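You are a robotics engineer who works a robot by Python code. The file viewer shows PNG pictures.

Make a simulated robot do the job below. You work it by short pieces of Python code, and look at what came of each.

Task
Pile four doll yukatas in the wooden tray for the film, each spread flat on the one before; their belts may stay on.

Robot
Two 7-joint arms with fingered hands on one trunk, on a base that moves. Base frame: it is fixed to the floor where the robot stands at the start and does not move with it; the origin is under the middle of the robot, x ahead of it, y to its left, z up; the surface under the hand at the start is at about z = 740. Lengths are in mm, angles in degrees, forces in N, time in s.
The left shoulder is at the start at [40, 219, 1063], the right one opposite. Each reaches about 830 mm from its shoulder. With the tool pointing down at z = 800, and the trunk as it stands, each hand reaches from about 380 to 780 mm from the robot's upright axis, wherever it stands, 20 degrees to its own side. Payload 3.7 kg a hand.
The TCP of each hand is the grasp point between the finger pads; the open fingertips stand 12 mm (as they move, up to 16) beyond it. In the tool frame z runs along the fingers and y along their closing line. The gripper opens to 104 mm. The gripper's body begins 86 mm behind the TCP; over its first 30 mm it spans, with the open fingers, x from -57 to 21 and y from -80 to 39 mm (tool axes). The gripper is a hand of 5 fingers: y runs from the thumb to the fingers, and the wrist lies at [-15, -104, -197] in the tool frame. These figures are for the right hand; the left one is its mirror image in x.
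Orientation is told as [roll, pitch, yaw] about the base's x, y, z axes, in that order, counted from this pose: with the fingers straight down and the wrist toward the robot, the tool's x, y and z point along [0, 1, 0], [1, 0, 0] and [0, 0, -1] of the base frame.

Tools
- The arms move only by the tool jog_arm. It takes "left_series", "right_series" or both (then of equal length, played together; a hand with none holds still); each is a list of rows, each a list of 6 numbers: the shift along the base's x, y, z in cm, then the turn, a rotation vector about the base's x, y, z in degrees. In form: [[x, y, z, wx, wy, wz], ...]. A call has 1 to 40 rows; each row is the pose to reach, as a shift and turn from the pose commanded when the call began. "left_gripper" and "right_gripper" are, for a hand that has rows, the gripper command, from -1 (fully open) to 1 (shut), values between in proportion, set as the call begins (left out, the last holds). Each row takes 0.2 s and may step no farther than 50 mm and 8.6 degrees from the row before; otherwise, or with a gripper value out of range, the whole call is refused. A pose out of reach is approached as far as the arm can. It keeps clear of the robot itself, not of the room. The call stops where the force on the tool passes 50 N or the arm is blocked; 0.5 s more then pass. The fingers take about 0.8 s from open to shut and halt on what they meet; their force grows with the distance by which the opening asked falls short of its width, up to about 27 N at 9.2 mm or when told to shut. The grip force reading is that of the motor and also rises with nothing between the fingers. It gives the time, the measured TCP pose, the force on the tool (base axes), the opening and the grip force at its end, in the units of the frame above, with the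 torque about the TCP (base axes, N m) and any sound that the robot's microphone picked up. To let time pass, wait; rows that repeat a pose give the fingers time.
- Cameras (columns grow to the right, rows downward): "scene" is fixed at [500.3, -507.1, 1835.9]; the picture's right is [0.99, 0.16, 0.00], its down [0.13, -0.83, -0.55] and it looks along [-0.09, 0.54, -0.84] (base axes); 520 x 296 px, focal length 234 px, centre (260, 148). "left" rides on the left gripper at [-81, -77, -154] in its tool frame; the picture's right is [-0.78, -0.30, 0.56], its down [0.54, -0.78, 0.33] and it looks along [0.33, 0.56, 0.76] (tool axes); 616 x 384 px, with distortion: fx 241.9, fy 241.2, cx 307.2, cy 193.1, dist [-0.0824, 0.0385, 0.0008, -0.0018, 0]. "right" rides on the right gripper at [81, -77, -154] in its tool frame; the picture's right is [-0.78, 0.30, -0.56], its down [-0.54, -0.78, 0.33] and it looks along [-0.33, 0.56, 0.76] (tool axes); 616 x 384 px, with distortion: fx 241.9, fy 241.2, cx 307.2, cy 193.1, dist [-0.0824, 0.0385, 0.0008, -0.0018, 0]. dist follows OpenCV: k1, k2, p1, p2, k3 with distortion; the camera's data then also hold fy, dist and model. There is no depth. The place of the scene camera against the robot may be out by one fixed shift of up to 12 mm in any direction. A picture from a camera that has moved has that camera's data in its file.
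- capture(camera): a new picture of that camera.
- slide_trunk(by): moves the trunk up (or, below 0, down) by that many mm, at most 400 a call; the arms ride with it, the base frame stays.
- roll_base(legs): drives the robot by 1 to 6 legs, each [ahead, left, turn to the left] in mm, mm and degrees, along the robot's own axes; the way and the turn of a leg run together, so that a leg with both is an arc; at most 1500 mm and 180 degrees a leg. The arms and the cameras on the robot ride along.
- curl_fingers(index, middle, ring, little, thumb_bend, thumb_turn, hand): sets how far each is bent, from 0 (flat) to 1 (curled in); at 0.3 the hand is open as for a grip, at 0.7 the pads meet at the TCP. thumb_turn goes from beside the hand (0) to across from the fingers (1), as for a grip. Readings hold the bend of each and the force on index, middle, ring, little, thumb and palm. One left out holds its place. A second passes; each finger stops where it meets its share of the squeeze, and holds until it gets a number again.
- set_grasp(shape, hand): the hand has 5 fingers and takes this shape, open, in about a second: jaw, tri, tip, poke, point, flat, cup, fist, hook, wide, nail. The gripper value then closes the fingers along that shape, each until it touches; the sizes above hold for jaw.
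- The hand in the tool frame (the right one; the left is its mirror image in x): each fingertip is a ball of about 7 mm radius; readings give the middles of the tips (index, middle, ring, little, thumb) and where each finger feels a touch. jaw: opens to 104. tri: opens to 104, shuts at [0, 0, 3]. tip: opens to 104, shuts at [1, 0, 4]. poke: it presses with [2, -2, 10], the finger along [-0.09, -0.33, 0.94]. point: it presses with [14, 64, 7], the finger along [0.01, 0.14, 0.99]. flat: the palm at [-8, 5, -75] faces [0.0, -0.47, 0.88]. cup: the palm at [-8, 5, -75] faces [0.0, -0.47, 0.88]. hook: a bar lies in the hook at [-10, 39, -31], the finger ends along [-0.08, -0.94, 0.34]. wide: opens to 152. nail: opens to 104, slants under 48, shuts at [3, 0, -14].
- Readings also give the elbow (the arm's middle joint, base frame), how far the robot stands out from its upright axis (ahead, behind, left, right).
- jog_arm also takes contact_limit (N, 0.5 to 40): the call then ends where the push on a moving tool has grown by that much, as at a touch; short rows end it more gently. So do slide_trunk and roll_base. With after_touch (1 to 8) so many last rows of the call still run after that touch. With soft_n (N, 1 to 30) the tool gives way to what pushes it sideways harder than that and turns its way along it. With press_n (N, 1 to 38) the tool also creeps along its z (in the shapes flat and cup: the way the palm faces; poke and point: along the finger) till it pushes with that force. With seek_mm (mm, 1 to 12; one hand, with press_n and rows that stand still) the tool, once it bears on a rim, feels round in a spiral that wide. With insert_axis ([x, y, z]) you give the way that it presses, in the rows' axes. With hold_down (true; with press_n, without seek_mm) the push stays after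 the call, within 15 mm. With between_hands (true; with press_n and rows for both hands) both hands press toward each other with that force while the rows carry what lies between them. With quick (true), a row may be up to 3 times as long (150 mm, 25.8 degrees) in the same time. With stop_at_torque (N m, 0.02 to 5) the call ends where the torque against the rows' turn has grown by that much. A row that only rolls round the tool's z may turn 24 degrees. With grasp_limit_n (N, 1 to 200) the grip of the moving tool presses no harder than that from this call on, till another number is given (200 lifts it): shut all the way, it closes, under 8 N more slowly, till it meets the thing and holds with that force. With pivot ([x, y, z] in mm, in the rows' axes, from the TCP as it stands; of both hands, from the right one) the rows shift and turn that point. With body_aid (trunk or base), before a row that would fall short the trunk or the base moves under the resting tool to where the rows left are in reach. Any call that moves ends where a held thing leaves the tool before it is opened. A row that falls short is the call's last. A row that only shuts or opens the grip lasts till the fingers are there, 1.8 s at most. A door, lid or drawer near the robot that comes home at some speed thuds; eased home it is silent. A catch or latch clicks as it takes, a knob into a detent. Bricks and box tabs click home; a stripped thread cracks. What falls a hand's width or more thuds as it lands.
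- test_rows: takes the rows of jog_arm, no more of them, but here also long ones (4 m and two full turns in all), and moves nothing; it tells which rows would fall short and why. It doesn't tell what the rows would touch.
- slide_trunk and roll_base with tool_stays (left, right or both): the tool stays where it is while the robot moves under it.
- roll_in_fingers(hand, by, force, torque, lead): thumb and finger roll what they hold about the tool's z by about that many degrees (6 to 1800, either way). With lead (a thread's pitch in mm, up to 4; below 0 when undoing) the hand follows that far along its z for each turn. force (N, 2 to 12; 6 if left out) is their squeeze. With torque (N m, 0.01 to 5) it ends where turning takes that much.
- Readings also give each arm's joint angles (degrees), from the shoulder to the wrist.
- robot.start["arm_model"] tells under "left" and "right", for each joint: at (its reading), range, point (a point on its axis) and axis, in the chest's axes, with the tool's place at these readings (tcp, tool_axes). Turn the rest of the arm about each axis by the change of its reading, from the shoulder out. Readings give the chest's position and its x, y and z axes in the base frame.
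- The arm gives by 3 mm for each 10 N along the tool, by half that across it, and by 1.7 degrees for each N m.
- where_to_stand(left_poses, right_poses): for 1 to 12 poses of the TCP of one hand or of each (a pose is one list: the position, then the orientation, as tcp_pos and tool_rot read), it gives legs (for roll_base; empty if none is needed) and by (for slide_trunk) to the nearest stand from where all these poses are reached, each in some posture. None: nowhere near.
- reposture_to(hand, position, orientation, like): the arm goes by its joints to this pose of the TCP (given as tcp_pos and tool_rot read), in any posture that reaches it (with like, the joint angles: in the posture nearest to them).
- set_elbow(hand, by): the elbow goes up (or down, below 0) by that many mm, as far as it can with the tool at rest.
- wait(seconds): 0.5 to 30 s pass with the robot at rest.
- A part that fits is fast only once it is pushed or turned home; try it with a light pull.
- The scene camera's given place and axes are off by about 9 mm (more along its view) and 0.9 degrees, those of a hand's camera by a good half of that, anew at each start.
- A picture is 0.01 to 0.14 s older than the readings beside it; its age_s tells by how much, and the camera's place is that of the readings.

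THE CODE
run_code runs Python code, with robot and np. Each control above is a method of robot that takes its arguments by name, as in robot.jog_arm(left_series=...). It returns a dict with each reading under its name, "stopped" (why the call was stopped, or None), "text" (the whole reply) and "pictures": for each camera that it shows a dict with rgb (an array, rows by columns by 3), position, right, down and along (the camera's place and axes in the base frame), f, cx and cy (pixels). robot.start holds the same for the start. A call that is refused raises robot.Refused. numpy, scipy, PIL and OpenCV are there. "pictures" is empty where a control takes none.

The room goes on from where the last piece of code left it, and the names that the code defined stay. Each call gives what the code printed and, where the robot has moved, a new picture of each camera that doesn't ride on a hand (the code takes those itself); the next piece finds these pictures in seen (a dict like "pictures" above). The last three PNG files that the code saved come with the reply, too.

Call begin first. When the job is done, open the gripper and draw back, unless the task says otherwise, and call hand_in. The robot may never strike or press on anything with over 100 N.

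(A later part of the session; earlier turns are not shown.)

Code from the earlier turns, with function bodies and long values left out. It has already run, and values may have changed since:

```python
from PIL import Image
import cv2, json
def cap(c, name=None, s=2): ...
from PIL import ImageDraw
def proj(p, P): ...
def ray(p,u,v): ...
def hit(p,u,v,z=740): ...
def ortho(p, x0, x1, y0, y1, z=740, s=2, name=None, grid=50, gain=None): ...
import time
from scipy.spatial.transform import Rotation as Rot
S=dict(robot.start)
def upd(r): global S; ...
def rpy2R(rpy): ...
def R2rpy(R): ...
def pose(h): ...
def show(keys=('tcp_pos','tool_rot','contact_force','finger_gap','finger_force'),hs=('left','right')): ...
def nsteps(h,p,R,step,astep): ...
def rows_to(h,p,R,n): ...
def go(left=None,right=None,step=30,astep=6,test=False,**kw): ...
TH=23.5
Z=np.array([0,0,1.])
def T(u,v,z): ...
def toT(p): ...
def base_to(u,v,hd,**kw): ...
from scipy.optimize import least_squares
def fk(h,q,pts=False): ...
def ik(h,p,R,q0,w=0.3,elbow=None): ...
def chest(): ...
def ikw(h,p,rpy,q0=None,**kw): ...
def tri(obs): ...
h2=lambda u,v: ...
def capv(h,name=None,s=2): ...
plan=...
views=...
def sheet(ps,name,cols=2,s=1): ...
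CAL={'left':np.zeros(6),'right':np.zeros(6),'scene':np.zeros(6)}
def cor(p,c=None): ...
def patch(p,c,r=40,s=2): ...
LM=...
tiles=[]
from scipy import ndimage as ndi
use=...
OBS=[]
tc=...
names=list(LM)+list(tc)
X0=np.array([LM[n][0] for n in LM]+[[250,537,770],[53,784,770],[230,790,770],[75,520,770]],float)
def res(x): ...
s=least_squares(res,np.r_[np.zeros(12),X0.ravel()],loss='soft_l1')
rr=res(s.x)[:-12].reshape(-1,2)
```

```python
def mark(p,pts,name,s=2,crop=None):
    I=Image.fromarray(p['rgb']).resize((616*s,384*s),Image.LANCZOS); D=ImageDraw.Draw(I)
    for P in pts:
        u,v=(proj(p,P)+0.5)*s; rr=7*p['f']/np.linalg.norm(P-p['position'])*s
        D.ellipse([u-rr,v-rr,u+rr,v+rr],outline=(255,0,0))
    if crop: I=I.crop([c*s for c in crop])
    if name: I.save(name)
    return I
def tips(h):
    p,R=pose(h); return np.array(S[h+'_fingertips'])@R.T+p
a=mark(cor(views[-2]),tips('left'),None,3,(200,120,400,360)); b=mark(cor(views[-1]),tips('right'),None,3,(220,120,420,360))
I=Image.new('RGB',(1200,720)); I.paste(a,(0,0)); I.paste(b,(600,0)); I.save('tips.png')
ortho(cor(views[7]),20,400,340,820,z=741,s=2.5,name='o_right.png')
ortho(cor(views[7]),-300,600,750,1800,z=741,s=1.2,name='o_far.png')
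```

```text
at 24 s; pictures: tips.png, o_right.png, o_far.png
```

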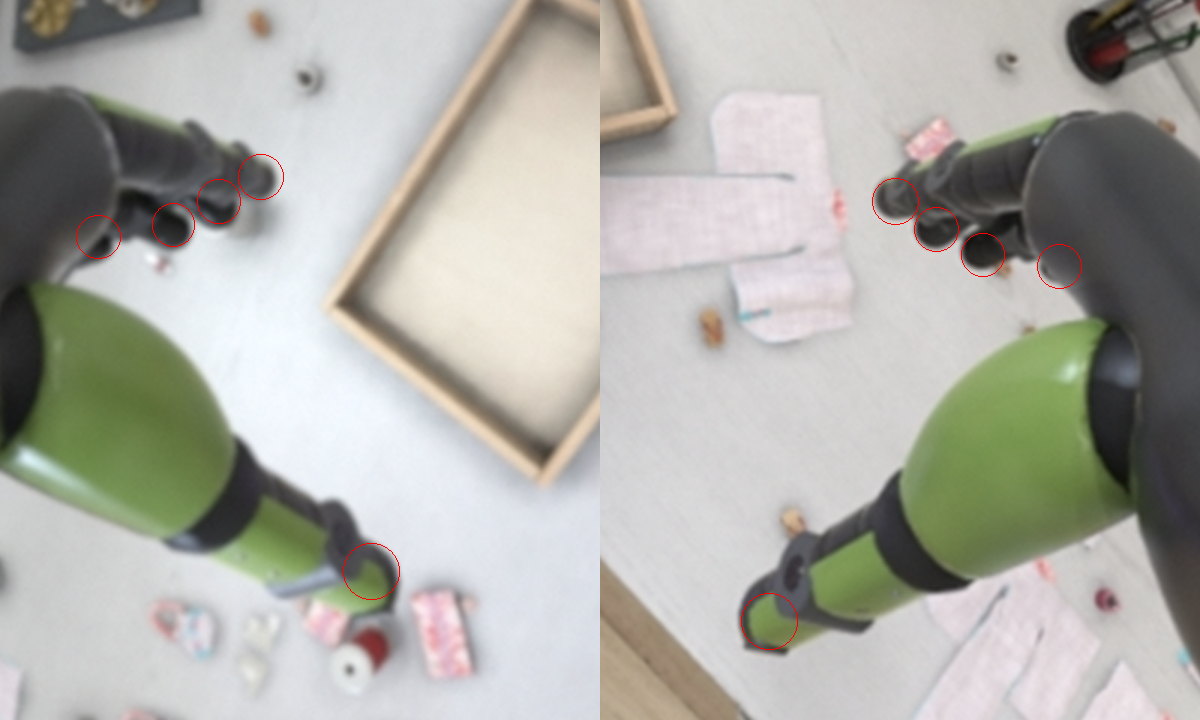

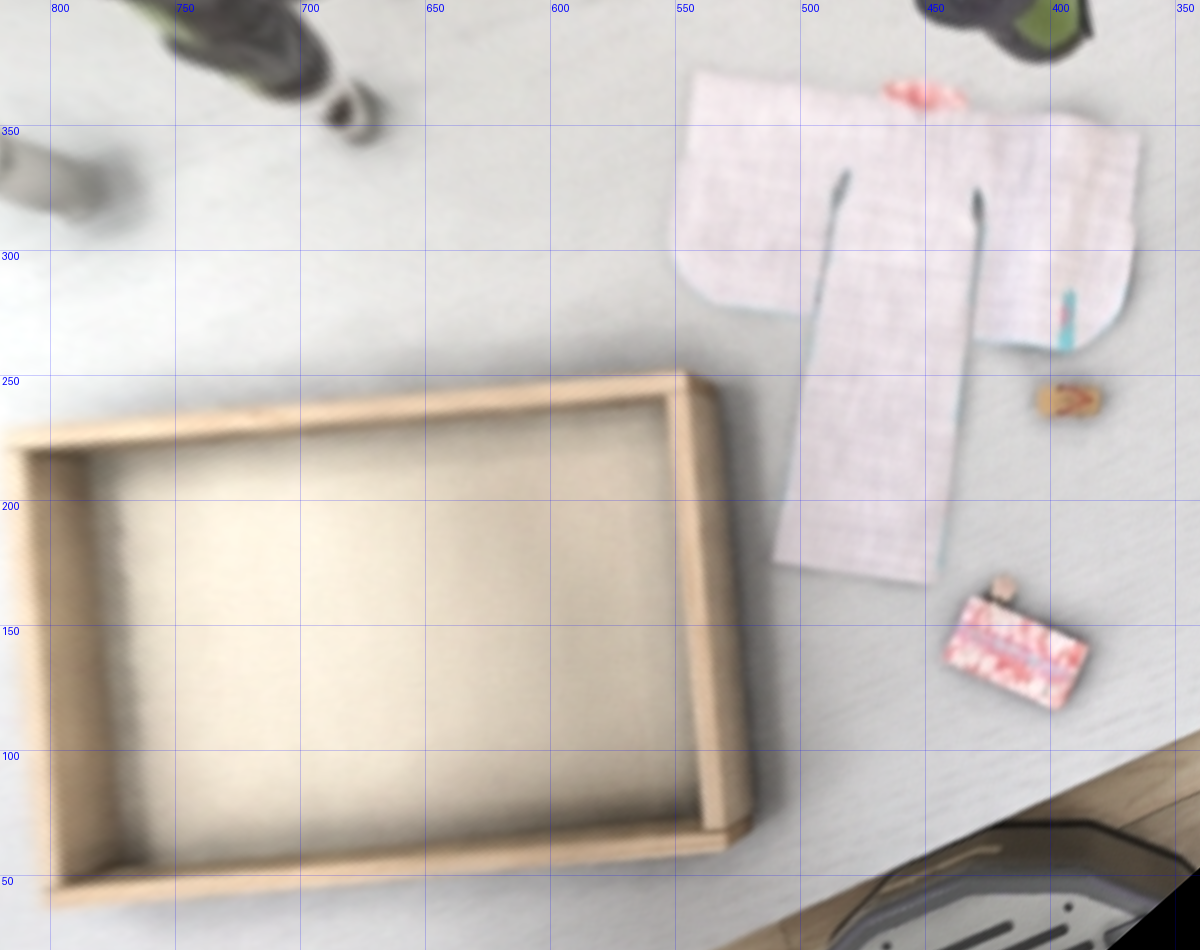

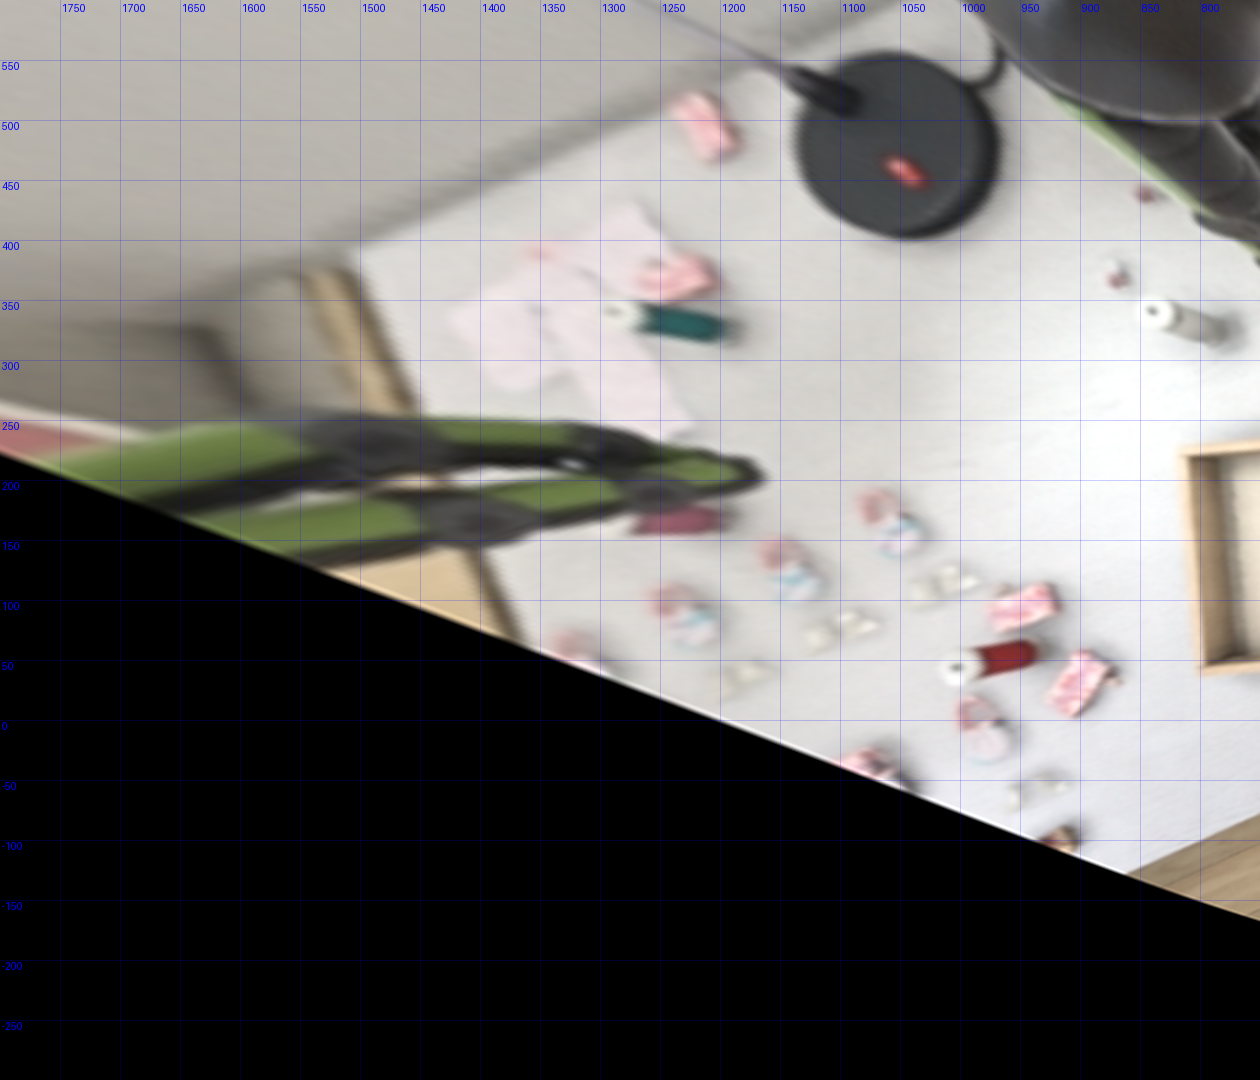

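```python
def B(a,l,z):
    x,y,h=S['robot x, y, heading']; c,s=np.cos(np.radians(h)),np.sin(np.radians(h))
    return np.array([x+c*a-s*l,y+s*a+c*l,z])
def HD(): return S['robot x, y, heading'][2]
go(left=(B(470,170,930),[0,0,HD()-35]),right=(B(470,-170,930),[0,0,HD()+35]))
base_to(-90,-75,TH)
for h in ('left','right'):
    r=upd(robot.set_grasp(shape='tip',hand=h)); print(S[h+'_fingertips'],S[h+'_finger_gap'],S[h+'_bend'])
pl=capv('left','left.png'); pr=capv('right','right.png')
show()
```

```text
base uv [-83.8 -60.5] 23.2 None
[[-0.1, 58.6, 2.5], [8.7, -2.9, -45.7], [25.0, -7.2, -51.5], [37.1, -9.2, -55.4], [-0.1, -59.0, 2.0]] 97.6 [0.31, 0.92, 0.93, 0.92, 0.3, 0.97]
[[1.1, 57.4, 3.2], [-8.5, -3.2, -46.3], [-25.1, -7.6, -52.8], [-37.2, -10.1, -55.8], [0.5, -60.0, 2.0]] 103.3 [0.31, 0.92, 0.94, 0.93, 0.3, 0.97]
t 32.2 stopped None base [-52.6, -88.9, 23.2]
  left {'tcp_pos': [308.4, 254.8, 932.2], 'tool_rot': [0.1, -0.2, -11.6], 'contact_force': [-0.4, -0.3, -0.1], 'finger_gap': 97.6, 'finger_force': 0.1}
  right {'tcp_pos': [443.2, -56.9, 929.9], 'tool_rot': [0.0, 0.1, 58.5], 'contact_force': [1.0, -0.6, 0.5], 'finger_gap': 103.3, 'finger_force': 0.1}
at 33 s; pictures: scene, left.png, right.png
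```

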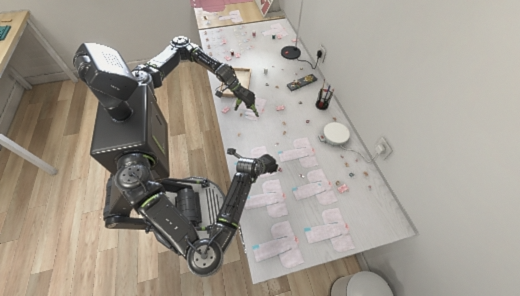

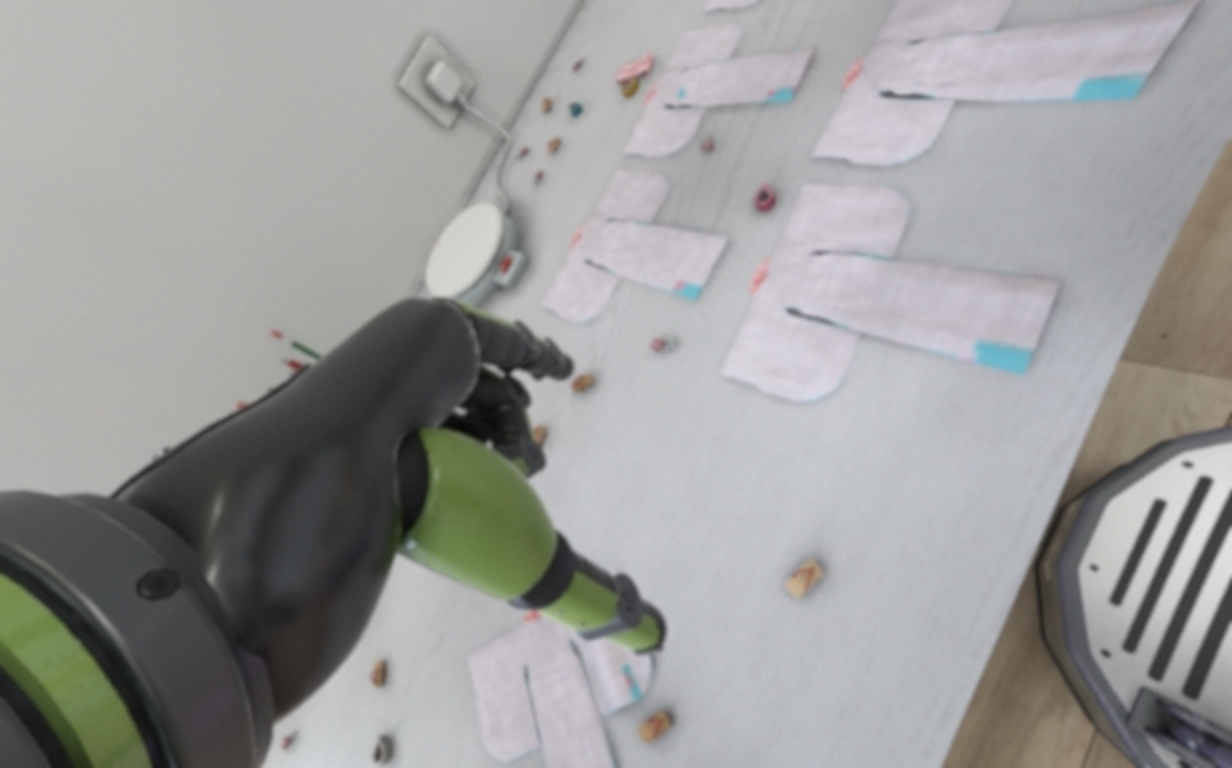

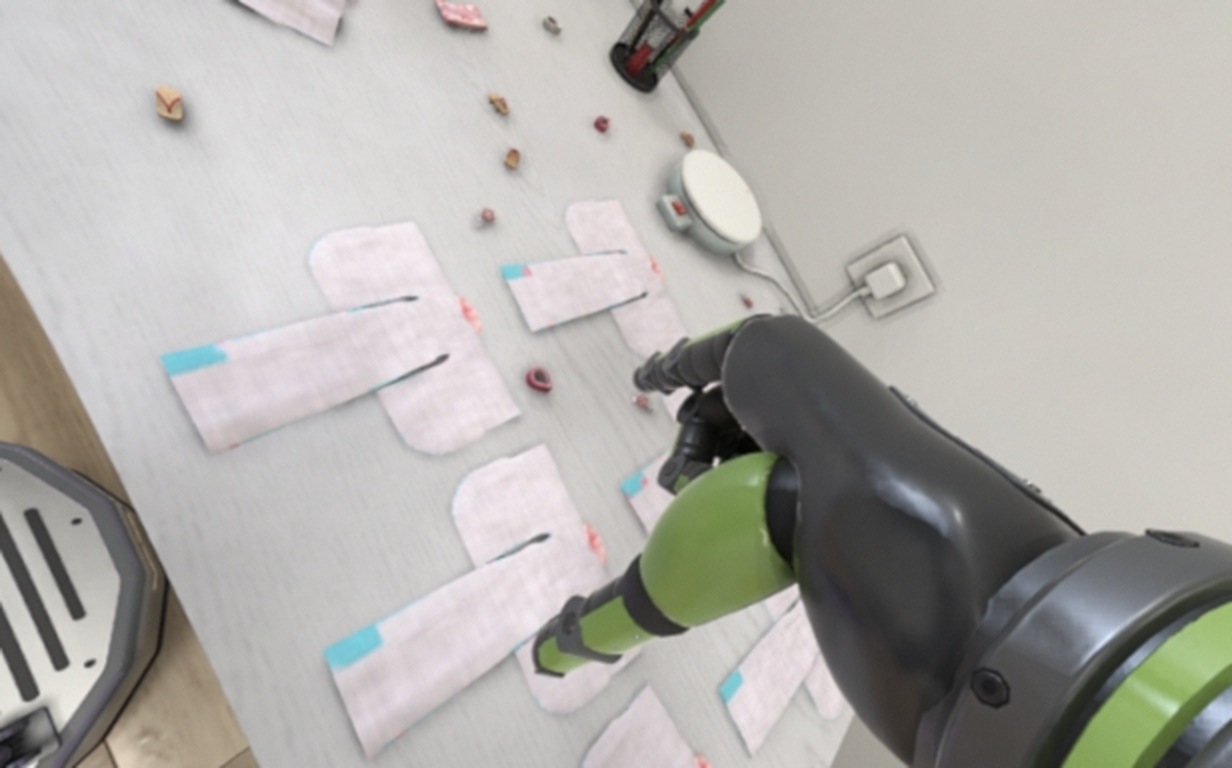

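```python
def orthoF(p,O,ang,a0,a1,b0,b1,z=741,s=3,name=None,grid=20,gain=None,pts=()):
    # frame with origin O, a along heading ang (up in picture), b to its left
    A=np.array([np.cos(np.radians(ang)),np.sin(np.radians(ang)),0]); Bv=np.array([-A[1],A[0],0])
    aa=np.arange(a1,a0,-1/s); bb=np.arange(b1,b0,-1/s)
    X,Y=np.meshgrid(aa,bb,indexing='ij')
    P=np.array([O[0],O[1],z])+X[...,None]*A+Y[...,None]*Bv
    uv=proj(cor(p),P).astype(np.float32)
    im=cv2.remap(p['rgb'],uv[...,0],uv[...,1],cv2.INTER_CUBIC)
    if gain: im=np.clip((im.astype(float)-gain[0])*gain[1],0,255).astype(np.uint8)
    I=Image.fromarray(im); D=ImageDraw.Draw(I,'RGBA')
    if grid:
        for x in np.arange(np.ceil(a0/grid)*grid,a1,grid):
            D.line([(0,(a1-x)*s),(I.width,(a1-x)*s)],fill=(0,0,255,28)); D.text((2,(a1-x)*s),str(int(x)),fill=(0,0,255,255))
        for y in np.arange(np.ceil(b0/grid)*grid,b1,grid):
            D.line([((b1-y)*s,0),((b1-y)*s,I.height)],fill=(0,0,255,28)); D.text(((b1-y)*s+2,2),str(int(y)),fill=(0,0,255,255))
    for q in pts:
        d=np.array(q[:2])-np.array(O[:2]); x=d@A[:2]; y=d@Bv[:2]
        D.ellipse([(b1-y-7)*s,(a1-x-7)*s,(b1-y+7)*s,(a1-x+7)*s],outline=(255,0,0,255))
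    if name: I.save(name)
    return I
def side(ims,name):
    I=Image.new('RGB',(sum(i.width for i in ims),max(i.height for i in ims))); x=0
    for i in ims: I.paste(i,(x,0)); x+=i.width
    I.save(name)
side([orthoF(p,(0,0),TH,240,530,-220,60,s=2.8) for p in (pl,pr)],'o.png')
Z6=[[0.]*6]
def grip(l=None,r=None,n=1,**kw):
    a={}
    if l is not None: a.update(left_series=Z6*n,left_gripper=float(l))
    if r is not None: a.update(right_series=Z6*n,right_gripper=float(r))
    return upd(robot.jog_arm(**a,**kw))
for g in (0,0.3,0.6,1,0.4):
    grip(g,g,n=3)
    for h in ('left','right'): print(g,h,S[h+'_fingertips'][0],S[h+'_fingertips'][4],S[h+'_finger_gap'],S[h+'_finger_force'],S[h+'_finger forces'])
```

```text
0 left [0.4, 33.3, 4.7] [0.3, -34.0, 3.3] 50.2 0.2 [0.1, 0.0, 0.1, 0.0, 0.1, 0.0]
0 right [0.4, 32.8, 2.9] [-0.2, -32.9, 2.6] 51.1 0.0 [0.1, 0.1, 0.0, 0.0, 0.1, 0.1]
0.3 left [-1.2, 24.7, 2.8] [0.3, -26.1, 2.4] 38.2 0.1 [0.0, 0.1, 0.0, 0.0, 0.0, 0.1]
0.3 right [0.2, 24.4, 4.2] [0.6, -25.4, 3.0] 36.9 0.0 [0.0, 0.0, 0.0, 0.0, 0.0, 0.1]
0.6 left [0.2, 17.0, 4.1] [0.4, -18.2, 3.4] 19.9 0.1 [0.0, 0.0, 0.0, 0.0, 0.0, 0.1]
0.6 right [0.0, 17.2, 3.9] [0.6, -18.3, 2.6] 16.8 0.1 [0.0, 0.0, 0.0, 0.1, 0.0, 0.0]
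1 left [-1.6, 4.0, 4.4] [4.6, -1.5, 2.3] 0.0 26.6 [0.0, 0.0, 0.0, 0.0, 0.0, 0.0]
1 right [1.7, 2.6, 2.6] [-4.2, -4.1, 0.7] 0.2 27.5 [0.0, 0.1, 0.0, 0.0, 0.1, 0.0]
0.4 left [-0.7, 23.0, 4.1] [0.0, -24.0, 3.6] 31.9 0.0 [0.0, 0.1, 0.0, 0.0, 0.1, 0.1]
0.4 right [-0.2, 21.8, 4.4] [-0.4, -24.3, 2.5] 30.7 0.0 [0.0, 0.0, 0.0, 0.0, 0.1, 0.1]
at 44 s; pictures: scene, o.png
```

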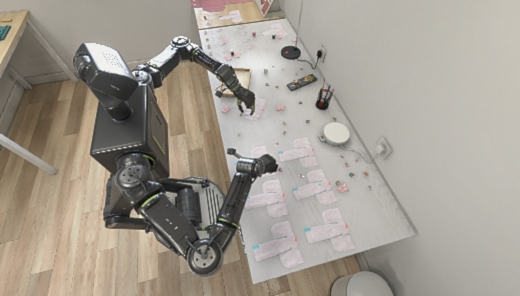

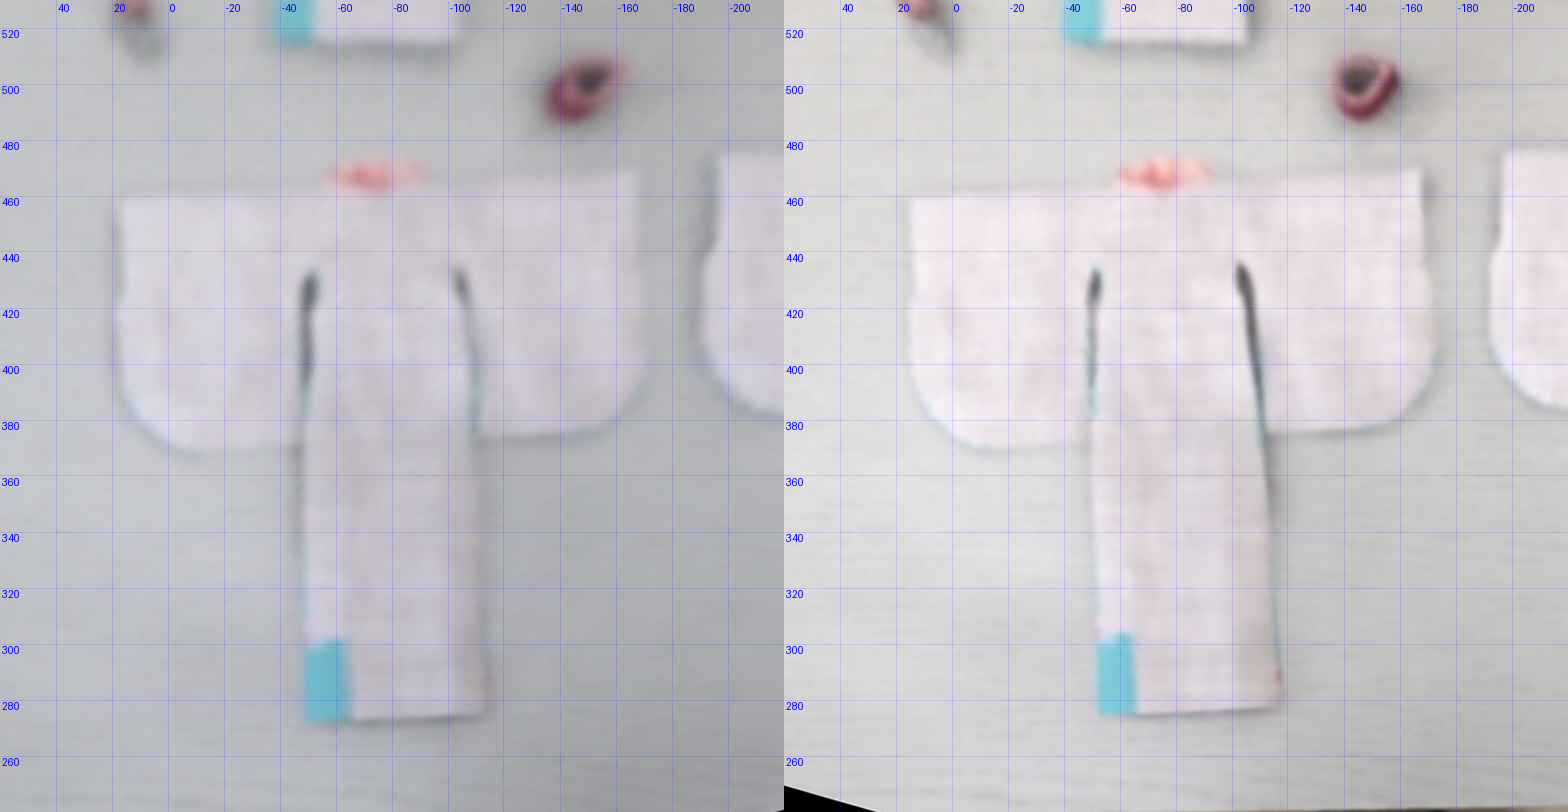

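```python
def FR(O,ang):
    A=np.array([np.cos(np.radians(ang)),np.sin(np.radians(ang)),0]); Bv=np.array([-A[1],A[0],0])
    return lambda a,b,z: np.array([O[0],O[1],0])+a*A+b*Bv+z*Z
ROLL,SPL,HB,GA=20,10,50,-29
def pair(O,ang,a,z,hb=None,pitch=0):
    F=FR(O,ang); hb=HB if hb is None else hb
    return dict(left=(F(a,hb,z),[-ROLL,pitch,ang-SPL]),right=(F(a,-hb,z),[ROLL,pitch,ang+SPL]))
OA=T(464,-75,0); psiA=TH+2.6
for z in (800,752):
  for h,(p,o) in pair(OA,psiA,GA,z).items():
    q,e,P=ikw(h,p,o); print(z,h,q.round(),round(e,1),P[3].round())
go(**pair(OA,psiA,GA,800),test=True)
# tray frame
Xs=dict(zip(names,s.x[12:].reshape(-1,3)))
TC=np.mean([Xs[k] for k in tc],0); d=(Xs['nl']+Xs['fl']-Xs['nr']-Xs['fr'])/2; TA=np.degrees(np.arctan2(d[1],d[0])); print(TC,TA,np.linalg.norm(d),np.linalg.norm(Xs['fl']-Xs['nl']),np.linalg.norm(Xs['fr']-Xs['nr']))
for (bu,bv,hd) in ((20,230,68),(20,230,78),(0,200,72)):
    c=T(bu,bv,1142); Rc=Rot.from_euler('z',hd,degrees=True).as_matrix()
    for a,z in ((-100,950),(65,755)):
        for h,(p,o) in pair(TC,TA,a,z).items():
            q,e,P=ik(h,Rc.T@(p-c),Rc.T@rpy2R(o),np.array(S[h+'_joint angles'],float)); print((bu,bv,hd),a,h,q.round(),round(e,1),(Rc@P[3]+c).round())
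```

```text
800 left [ 47.  32. -65.  99.  35. -58.  62.] 0.0 [ 33. 349. 968.]
800 right [ 47.  35. -62.  97.  44. -54.  50.] 0.0 [ 327. -349.  973.]
752 left [ 40.  29. -61.  93.  30. -53.  58.] 0.0 [ 22. 328. 938.]
752 right [ 40.  32. -59.  92.  40. -50.  45.] 0.0 [ 307. -341.  945.]
every row is in reach
left fingertips at the last pose, as now bent (base frame): [[430.0, 153.0, 796.0], [397.0, 171.0, 841.0], [389.0, 187.0, 843.0], [384.0, 199.0, 846.0], [385.0, 141.0, 797.0]]
right fingertips at the last pose, as now bent (base frame): [[468.0, 73.0, 797.0], [462.0, 38.0, 842.0], [471.0, 20.0, 844.0], [477.0, 10.0, 846.0], [431.0, 46.0, 797.0]]
[146.01083218 654.79472182 765.67362415] 94.85456688996865 256.8688496889859 176.51099927025405 176.94512866078742
(20, 230, 68) -100 left [  99.   15. -100.  129.   52.  -92.  141.] 0.0 [-201.  646. 1187.]
(20, 230, 68) -100 right [ 66.  59. -63. 118.  86. -60.  25.] 0.0 [ 453.  228. 1078.]
(20, 230, 68) 65 left [ 38.  22. -60.  97.  11. -71.  85.] 0.0 [-285.  554.  912.]
(20, 230, 68) 65 right [ 51.  23. -58.  65.  75. -52.  -6.] 0.0 [336. 354. 962.]
(20, 230, 78) -100 left [ 96.   6. -97. 123.  51. -89. 133.] 0.0 [-227.  615. 1174.]
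(20, 230, 78) -100 right [ 54.  75. -53. 126.  87. -56.  27.] 0.0 [ 465.  233. 1095.]
(20, 230, 78) 65 left [ 46.  13. -70.  87.  15. -67.  84.] 0.0 [-282.  539.  930.]
(20, 230, 78) 65 right [ 43.  37. -51.  78.  73. -51.   1.] 0.0 [364. 359. 957.]
(0, 200, 72) -100 left [ 95.  15. -97. 122.  50. -88. 130.] 0.0 [-236.  603. 1166.]
(0, 200, 72) -100 right [ 66.  60. -62. 114.  87. -60.  23.] 0.0 [ 446.  225. 1078.]
(0, 200, 72) 65 left [ 46.  18. -65.  85.  16. -65.  83.] 0.0 [-279.  528.  934.]
(0, 200, 72) 65 right [ 52.  22. -54.  57.  77. -52. -11.] 0.0 [318. 353. 968.]
at 44 s; pictures: scene
```

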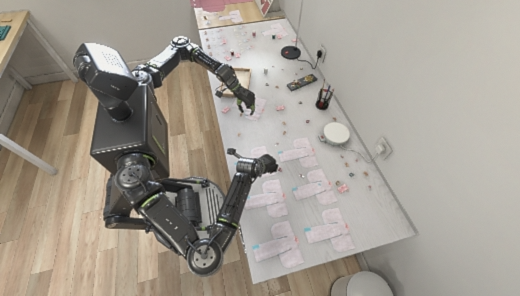

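```python
go(**pair(OA,psiA,GA,880,hb=70))
go(**pair(OA,psiA,GA,790),step=20)
show()
pl=capv('left','left.png'); pr=capv('right','right.png')
pts=[tips(h)[i] for h in ('left','right') for i in (0,4)]
side([orthoF(p,OA,psiA,-210,60,-130,130,s=2.8,pts=pts) for p in (pl,pr)],'o.png')
```

```text
t 47.3 stopped None base [-52.6, -88.9, 23.2]
  left {'tcp_pos': [407.4, 147.8, 787.6], 'tool_rot': [-20.1, -0.2, 16.3], 'contact_force': [0.3, -0.3, 0.6], 'finger_gap': 31.9, 'finger_force': 0.0}
  right {'tcp_pos': [449.6, 59.4, 790.0], 'tool_rot': [19.7, 0.1, 36.1], 'contact_force': [-0.4, -0.2, 0.2], 'finger_gap': 30.7, 'finger_force': 0.1}
at 47 s; pictures: scene, left.png, right.png, o.png
```

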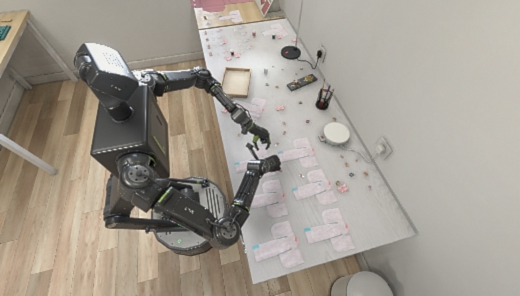

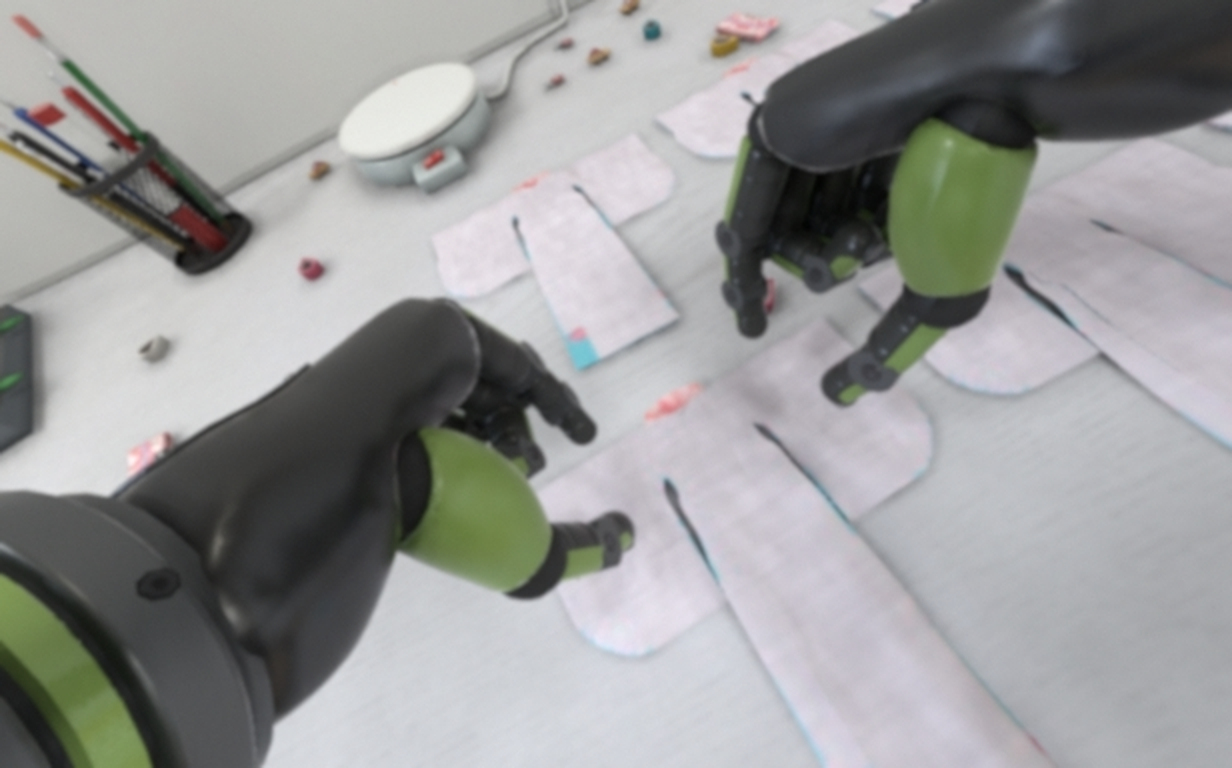

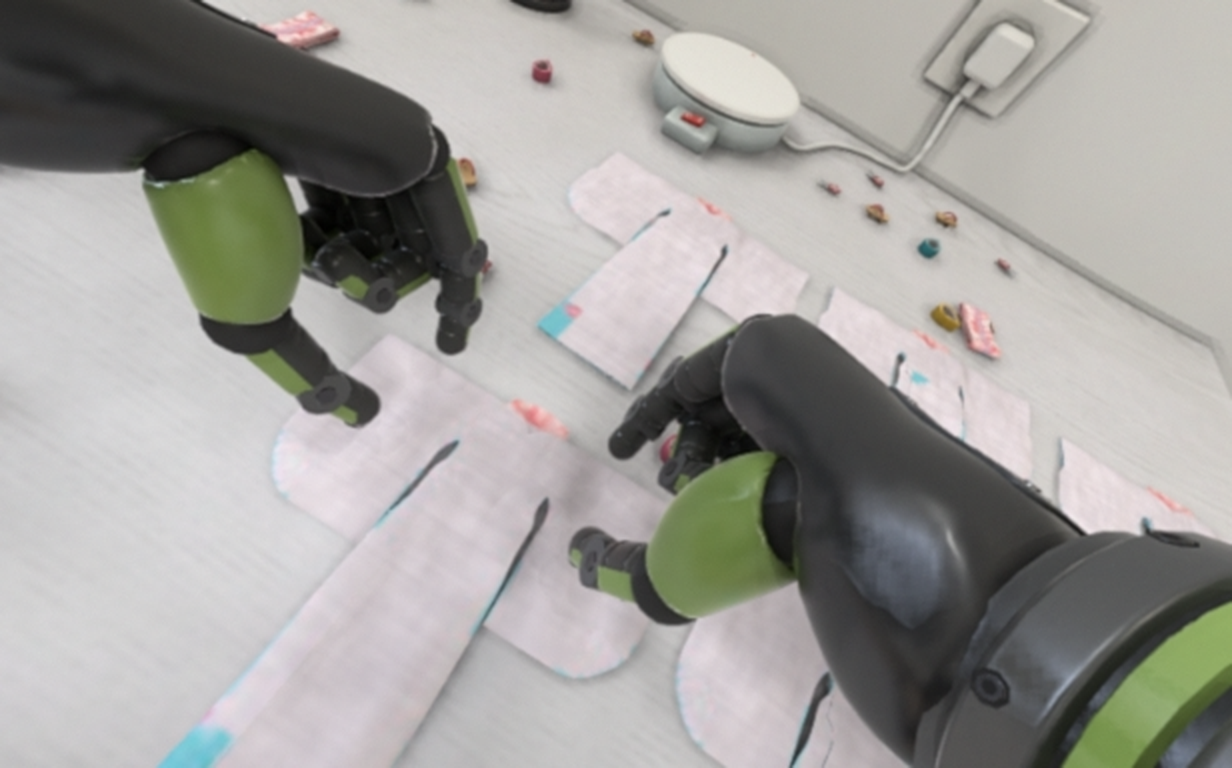

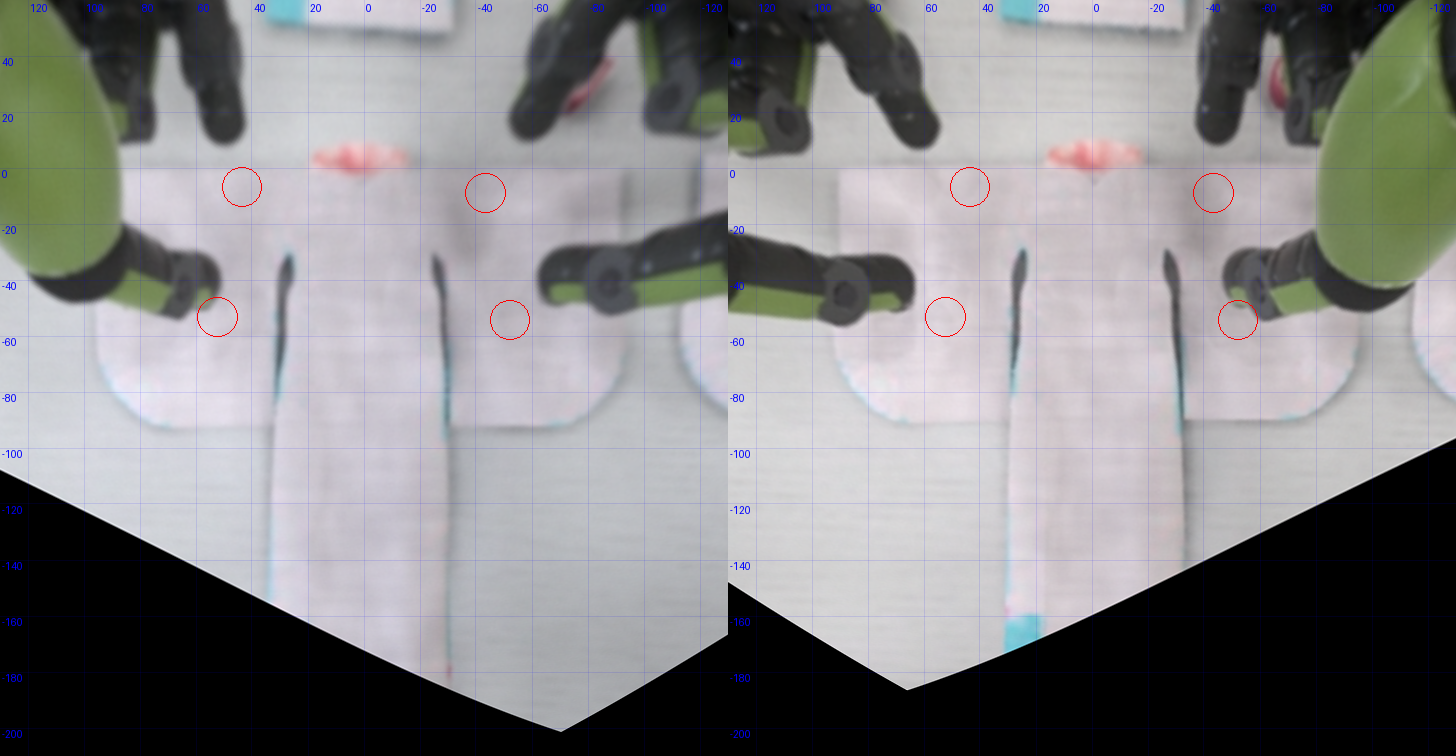

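```python
go(**pair(OA,psiA,GA,763),step=10)
def touch(h,dz=20,lim=2.0,stp=1.5):
    n=int(dz/stp)
    r=upd(robot.jog_arm(**{h+'_series':[[0,0,-stp*i/10,0,0,0] for i in range(1,n+1)]},contact_limit=lim))
    print(h,r['stopped'],S[h+'_tcp_pos'],S[h+'_contact_force'],S[h+'_finger forces'],'tipz',tips(h)[[0,4],2].round(1))
    return r
touch('left'); r=touch('right'); print(r['text'])
```

```text
!! right err [ 2.6  0.2 -1.9] None
left stopped in row 10 (left hand): the force on the tool changed by as much as was asked; the commanded pose now lies on the row's line, as far along as the tool got [406.6, 150.4, 752.6] [-0.7, -0.4, 0.8] [0.0, 0.0, 0.0, 0.0, 0.0, 0.0] tipz [749.  749.2]
right stopped in row 9 (right hand): the force on the tool changed by as much as was asked; the commanded pose now lies on the row's line, as far along as the tool got [453.9, 59.9, 752.9] [0.2, 1.4, 1.9] [0.0, 0.0, 0.1, 0.0, 0.4, 0.0] tipz [748.7 750.4]
t: 53.2
left_tcp_pos: [406.7, 150.4, 752.5]
left_tool_rot: [-19.9, -0.1, 15.7]
left_contact_force: [0.6, 0.2, 0.3]
left_ft_torque: [0.02, 0.05, -0.03]
left_finger_gap: 31.2
left_finger_force: 0.0
left_shape: tip
left_bend: [0.58, 0.93, 0.95, 0.96, 0.58, 1.0]
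left_finger forces: [0.0, 0.0, 0.1, 0.0, 0.0, 0.0]
left_fingertips: [[-0.7, 23.0, 4.1], [7.7, -3.9, -47.1], [25.4, -7.4, -54.9], [36.4, -7.8, -61.8], [1.3, -23.1, 2.7]]
left_joint angles: [55.8, 33.0, -83.6, 93.8, 32.8, -45.5, 74.5]
left_elbow: [46.5, 361.1, 999.6]
right_tcp_pos: [453.9, 59.9, 752.9]
right_tool_rot: [20.3, 0.0, 36.0]
right_contact_force: [0.2, 1.4, 1.9]
right_ft_torque: [-0.02, 0.04, 0.03]
right_finger_gap: 30.8
right_finger_force: 0.0
right_shape: tip
right_bend: [0.58, 0.93, 0.95, 0.96, 0.58, 1.0]
right_finger forces: [0.0, 0.0, 0.1, 0.0, 0.4, 0.0]
right_fingertips: [[-0.2, 21.8, 4.4], [-7.7, -4.1, -47.5], [-24.8, -7.3, -55.9], [-36.0, -7.6, -62.0], [-0.4, -24.3, 2.5]]
right_touch: [-, -, -, -, [-5.9, -25.3, 12.1]]
right_joint angles: [57.0, 37.0, -83.8, 91.6, 42.8, -39.0, 61.9]
right_elbow: [346.3, -345.5, 1007.7]
right joints allow a turn about the tool's z of: [140.0, -20.0]
trunk travel left (down, up): [-388.0, 83.0]
robot x, y, heading: [-52.6, -88.9, 23.2]
stands out: [574.0, 351.0, 443.0, 463.0]
chest position: [-49.8, -86.5, 1150.5]
chest axes: [[0.9176, 0.3975, -0.0023], [-0.3975, 0.9176, 0.0001], [0.0021, 0.0008, 1.0]]
stopped in row 9 (right hand): the force on the tool changed by as much as was asked; the commanded pose now lies on the row's line, as far along as the tool got
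at 53 s; pictures: scene
```

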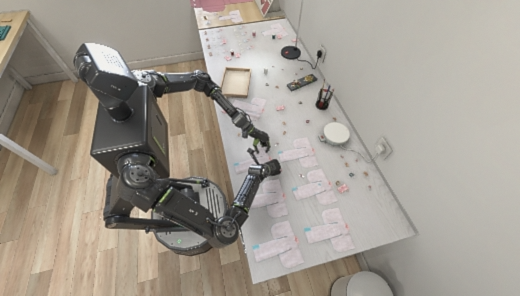

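```python
K=('tcp_pos','tool_rot','contact_force','finger_gap','finger_force','finger forces')
r=upd(robot.jog_arm(left_series=Z6*5,right_series=Z6*5,press_n=3)); show(K)
r=upd(robot.jog_arm(left_series=Z6*8,right_series=Z6*8,left_gripper=1,right_gripper=1,press_n=3,grasp_limit_n=8)); show(K)
print(S['left_fingertips'],S['right_fingertips'])
pl=capv('left','left.png'); pr=capv('right','right.png')
```

```text
t 54.6 stopped None base [-52.6, -88.9, 23.2]
  left {'tcp_pos': [406.7, 149.9, 752.6], 'tool_rot': [-20.1, -0.1, 15.8], 'contact_force': [0.4, 0.2, 3.6], 'finger_gap': 29.9, 'finger_force': 0.1, 'finger forces': [0.0, 0.0, 0.0, 0.1, 0.0, 0.1]}
  right {'tcp_pos': [453.7, 59.9, 752.8], 'tool_rot': [20.3, 0.0, 36.0], 'contact_force': [-0.8, -0.5, 5.7], 'finger_gap': 30.7, 'finger_force': 0.0, 'finger forces': [0.0, 0.0, 0.1, 0.0, 3.8, 0.0]}
t 56.7 stopped None base [-52.6, -88.9, 23.2]
  left {'tcp_pos': [407.5, 149.9, 753.3], 'tool_rot': [-20.1, -0.1, 15.8], 'contact_force': [0.2, 0.9, 3.0], 'finger_gap': 0.0, 'finger_force': 7.5, 'finger forces': [0.0, 0.0, 0.1, 0.0, 0.1, 0.1]}
  right {'tcp_pos': [453.7, 60.5, 753.2], 'tool_rot': [20.3, 0.0, 36.0], 'contact_force': [-0.8, -0.5, 4.7], 'finger_gap': 0.0, 'finger_force': 7.8, 'finger forces': [0.1, 0.0, 0.0, 0.0, 1.6, 0.1]}
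[[-2.4, 3.5, 4.6], [8.2, -4.3, -49.6], [24.7, -7.4, -58.9], [35.6, -8.6, -64.9], [-1.8, -10.5, 4.2]] [[1.9, 5.4, 4.7], [-7.7, -4.5, -51.4], [-25.0, -6.6, -59.0], [-35.9, -8.0, -64.2], [0.7, -10.1, 3.6]]
at 57 s; pictures: scene, left.png, right.png
```

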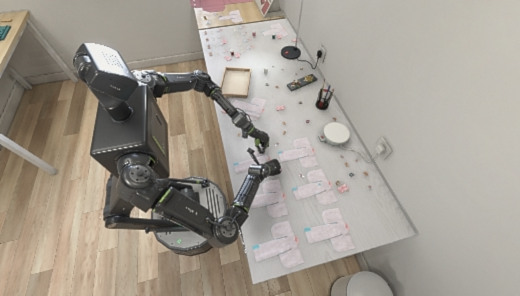

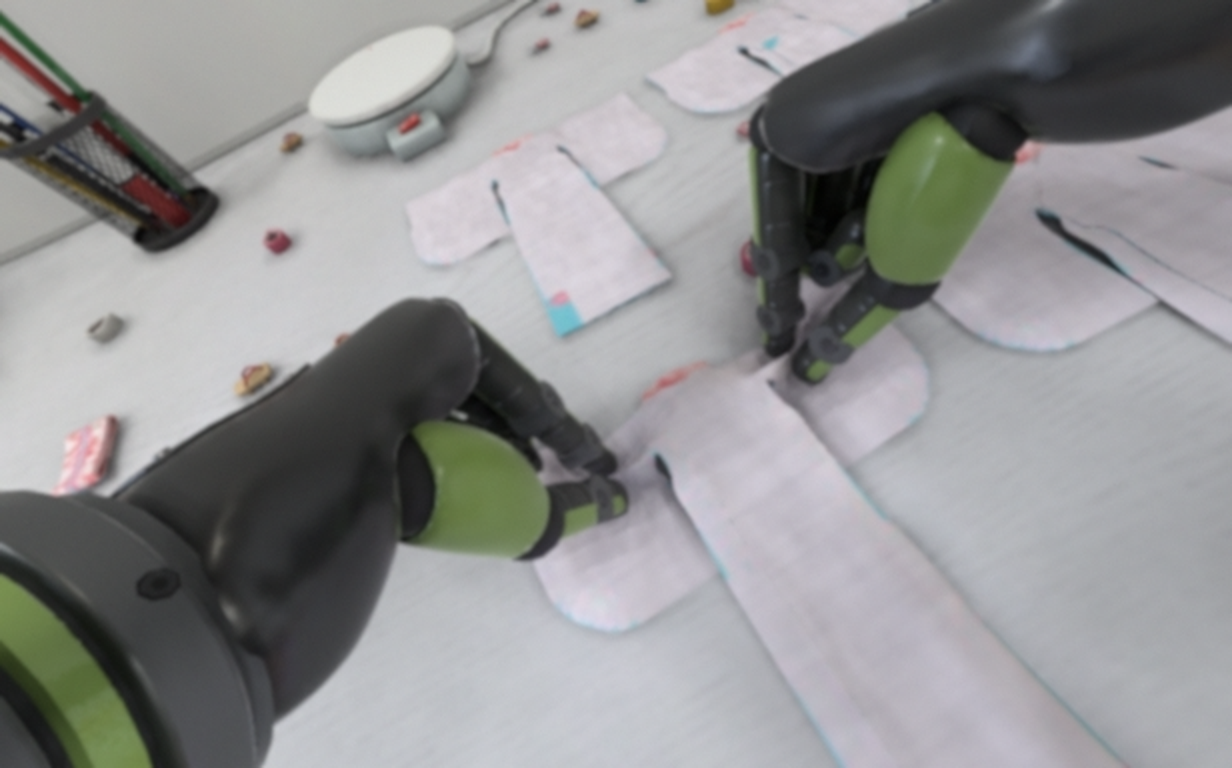

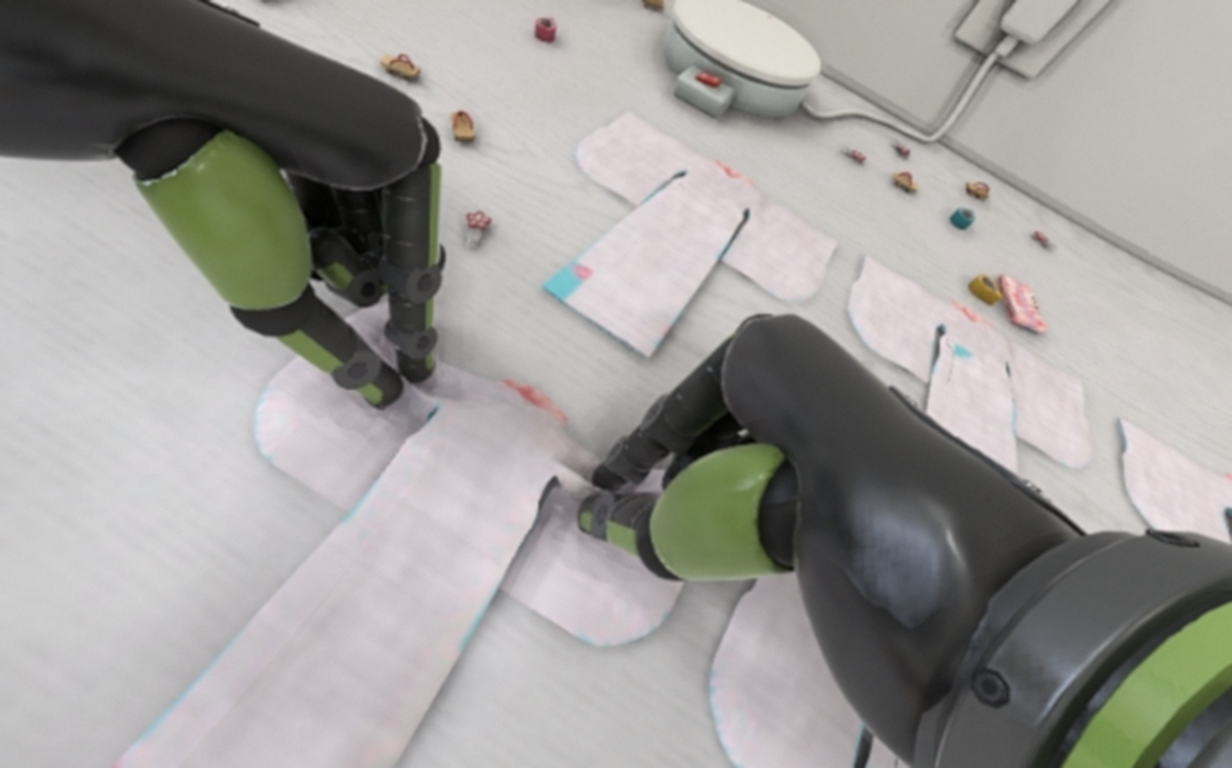

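```python
def look(name='lr.png',s=1.4):
    global pl,pr
    pl=capv('left'); pr=capv('right')
    sheet([pl,pr],name,cols=2,s=s)
t0=time.time()
go(**pair(OA,psiA,GA,795),step=6); show(K); print(time.time()-t0)
pl=capv('left','left.png'); pr=capv('right','right.png')
```

```text
t 58.6 stopped None base [-52.6, -88.9, 23.2]
  left {'tcp_pos': [409.1, 148.5, 794.3], 'tool_rot': [-19.8, 0.0, 15.8], 'contact_force': [-0.4, -0.7, 0.4], 'finger_gap': 0.0, 'finger_force': 8.5, 'finger forces': [0.0, 0.1, 0.0, 0.0, 0.0, 0.1]}
  right {'tcp_pos': [452.6, 58.2, 794.3], 'tool_rot': [20.1, -0.1, 35.9], 'contact_force': [0.2, -0.4, 0.1], 'finger_gap': 0.0, 'finger_force': 3.2, 'finger forces': [0.0, 0.1, 0.1, 0.1, 0.1, 0.0]}
23.323258876800537
at 59 s; pictures: scene, left.png, right.png
```

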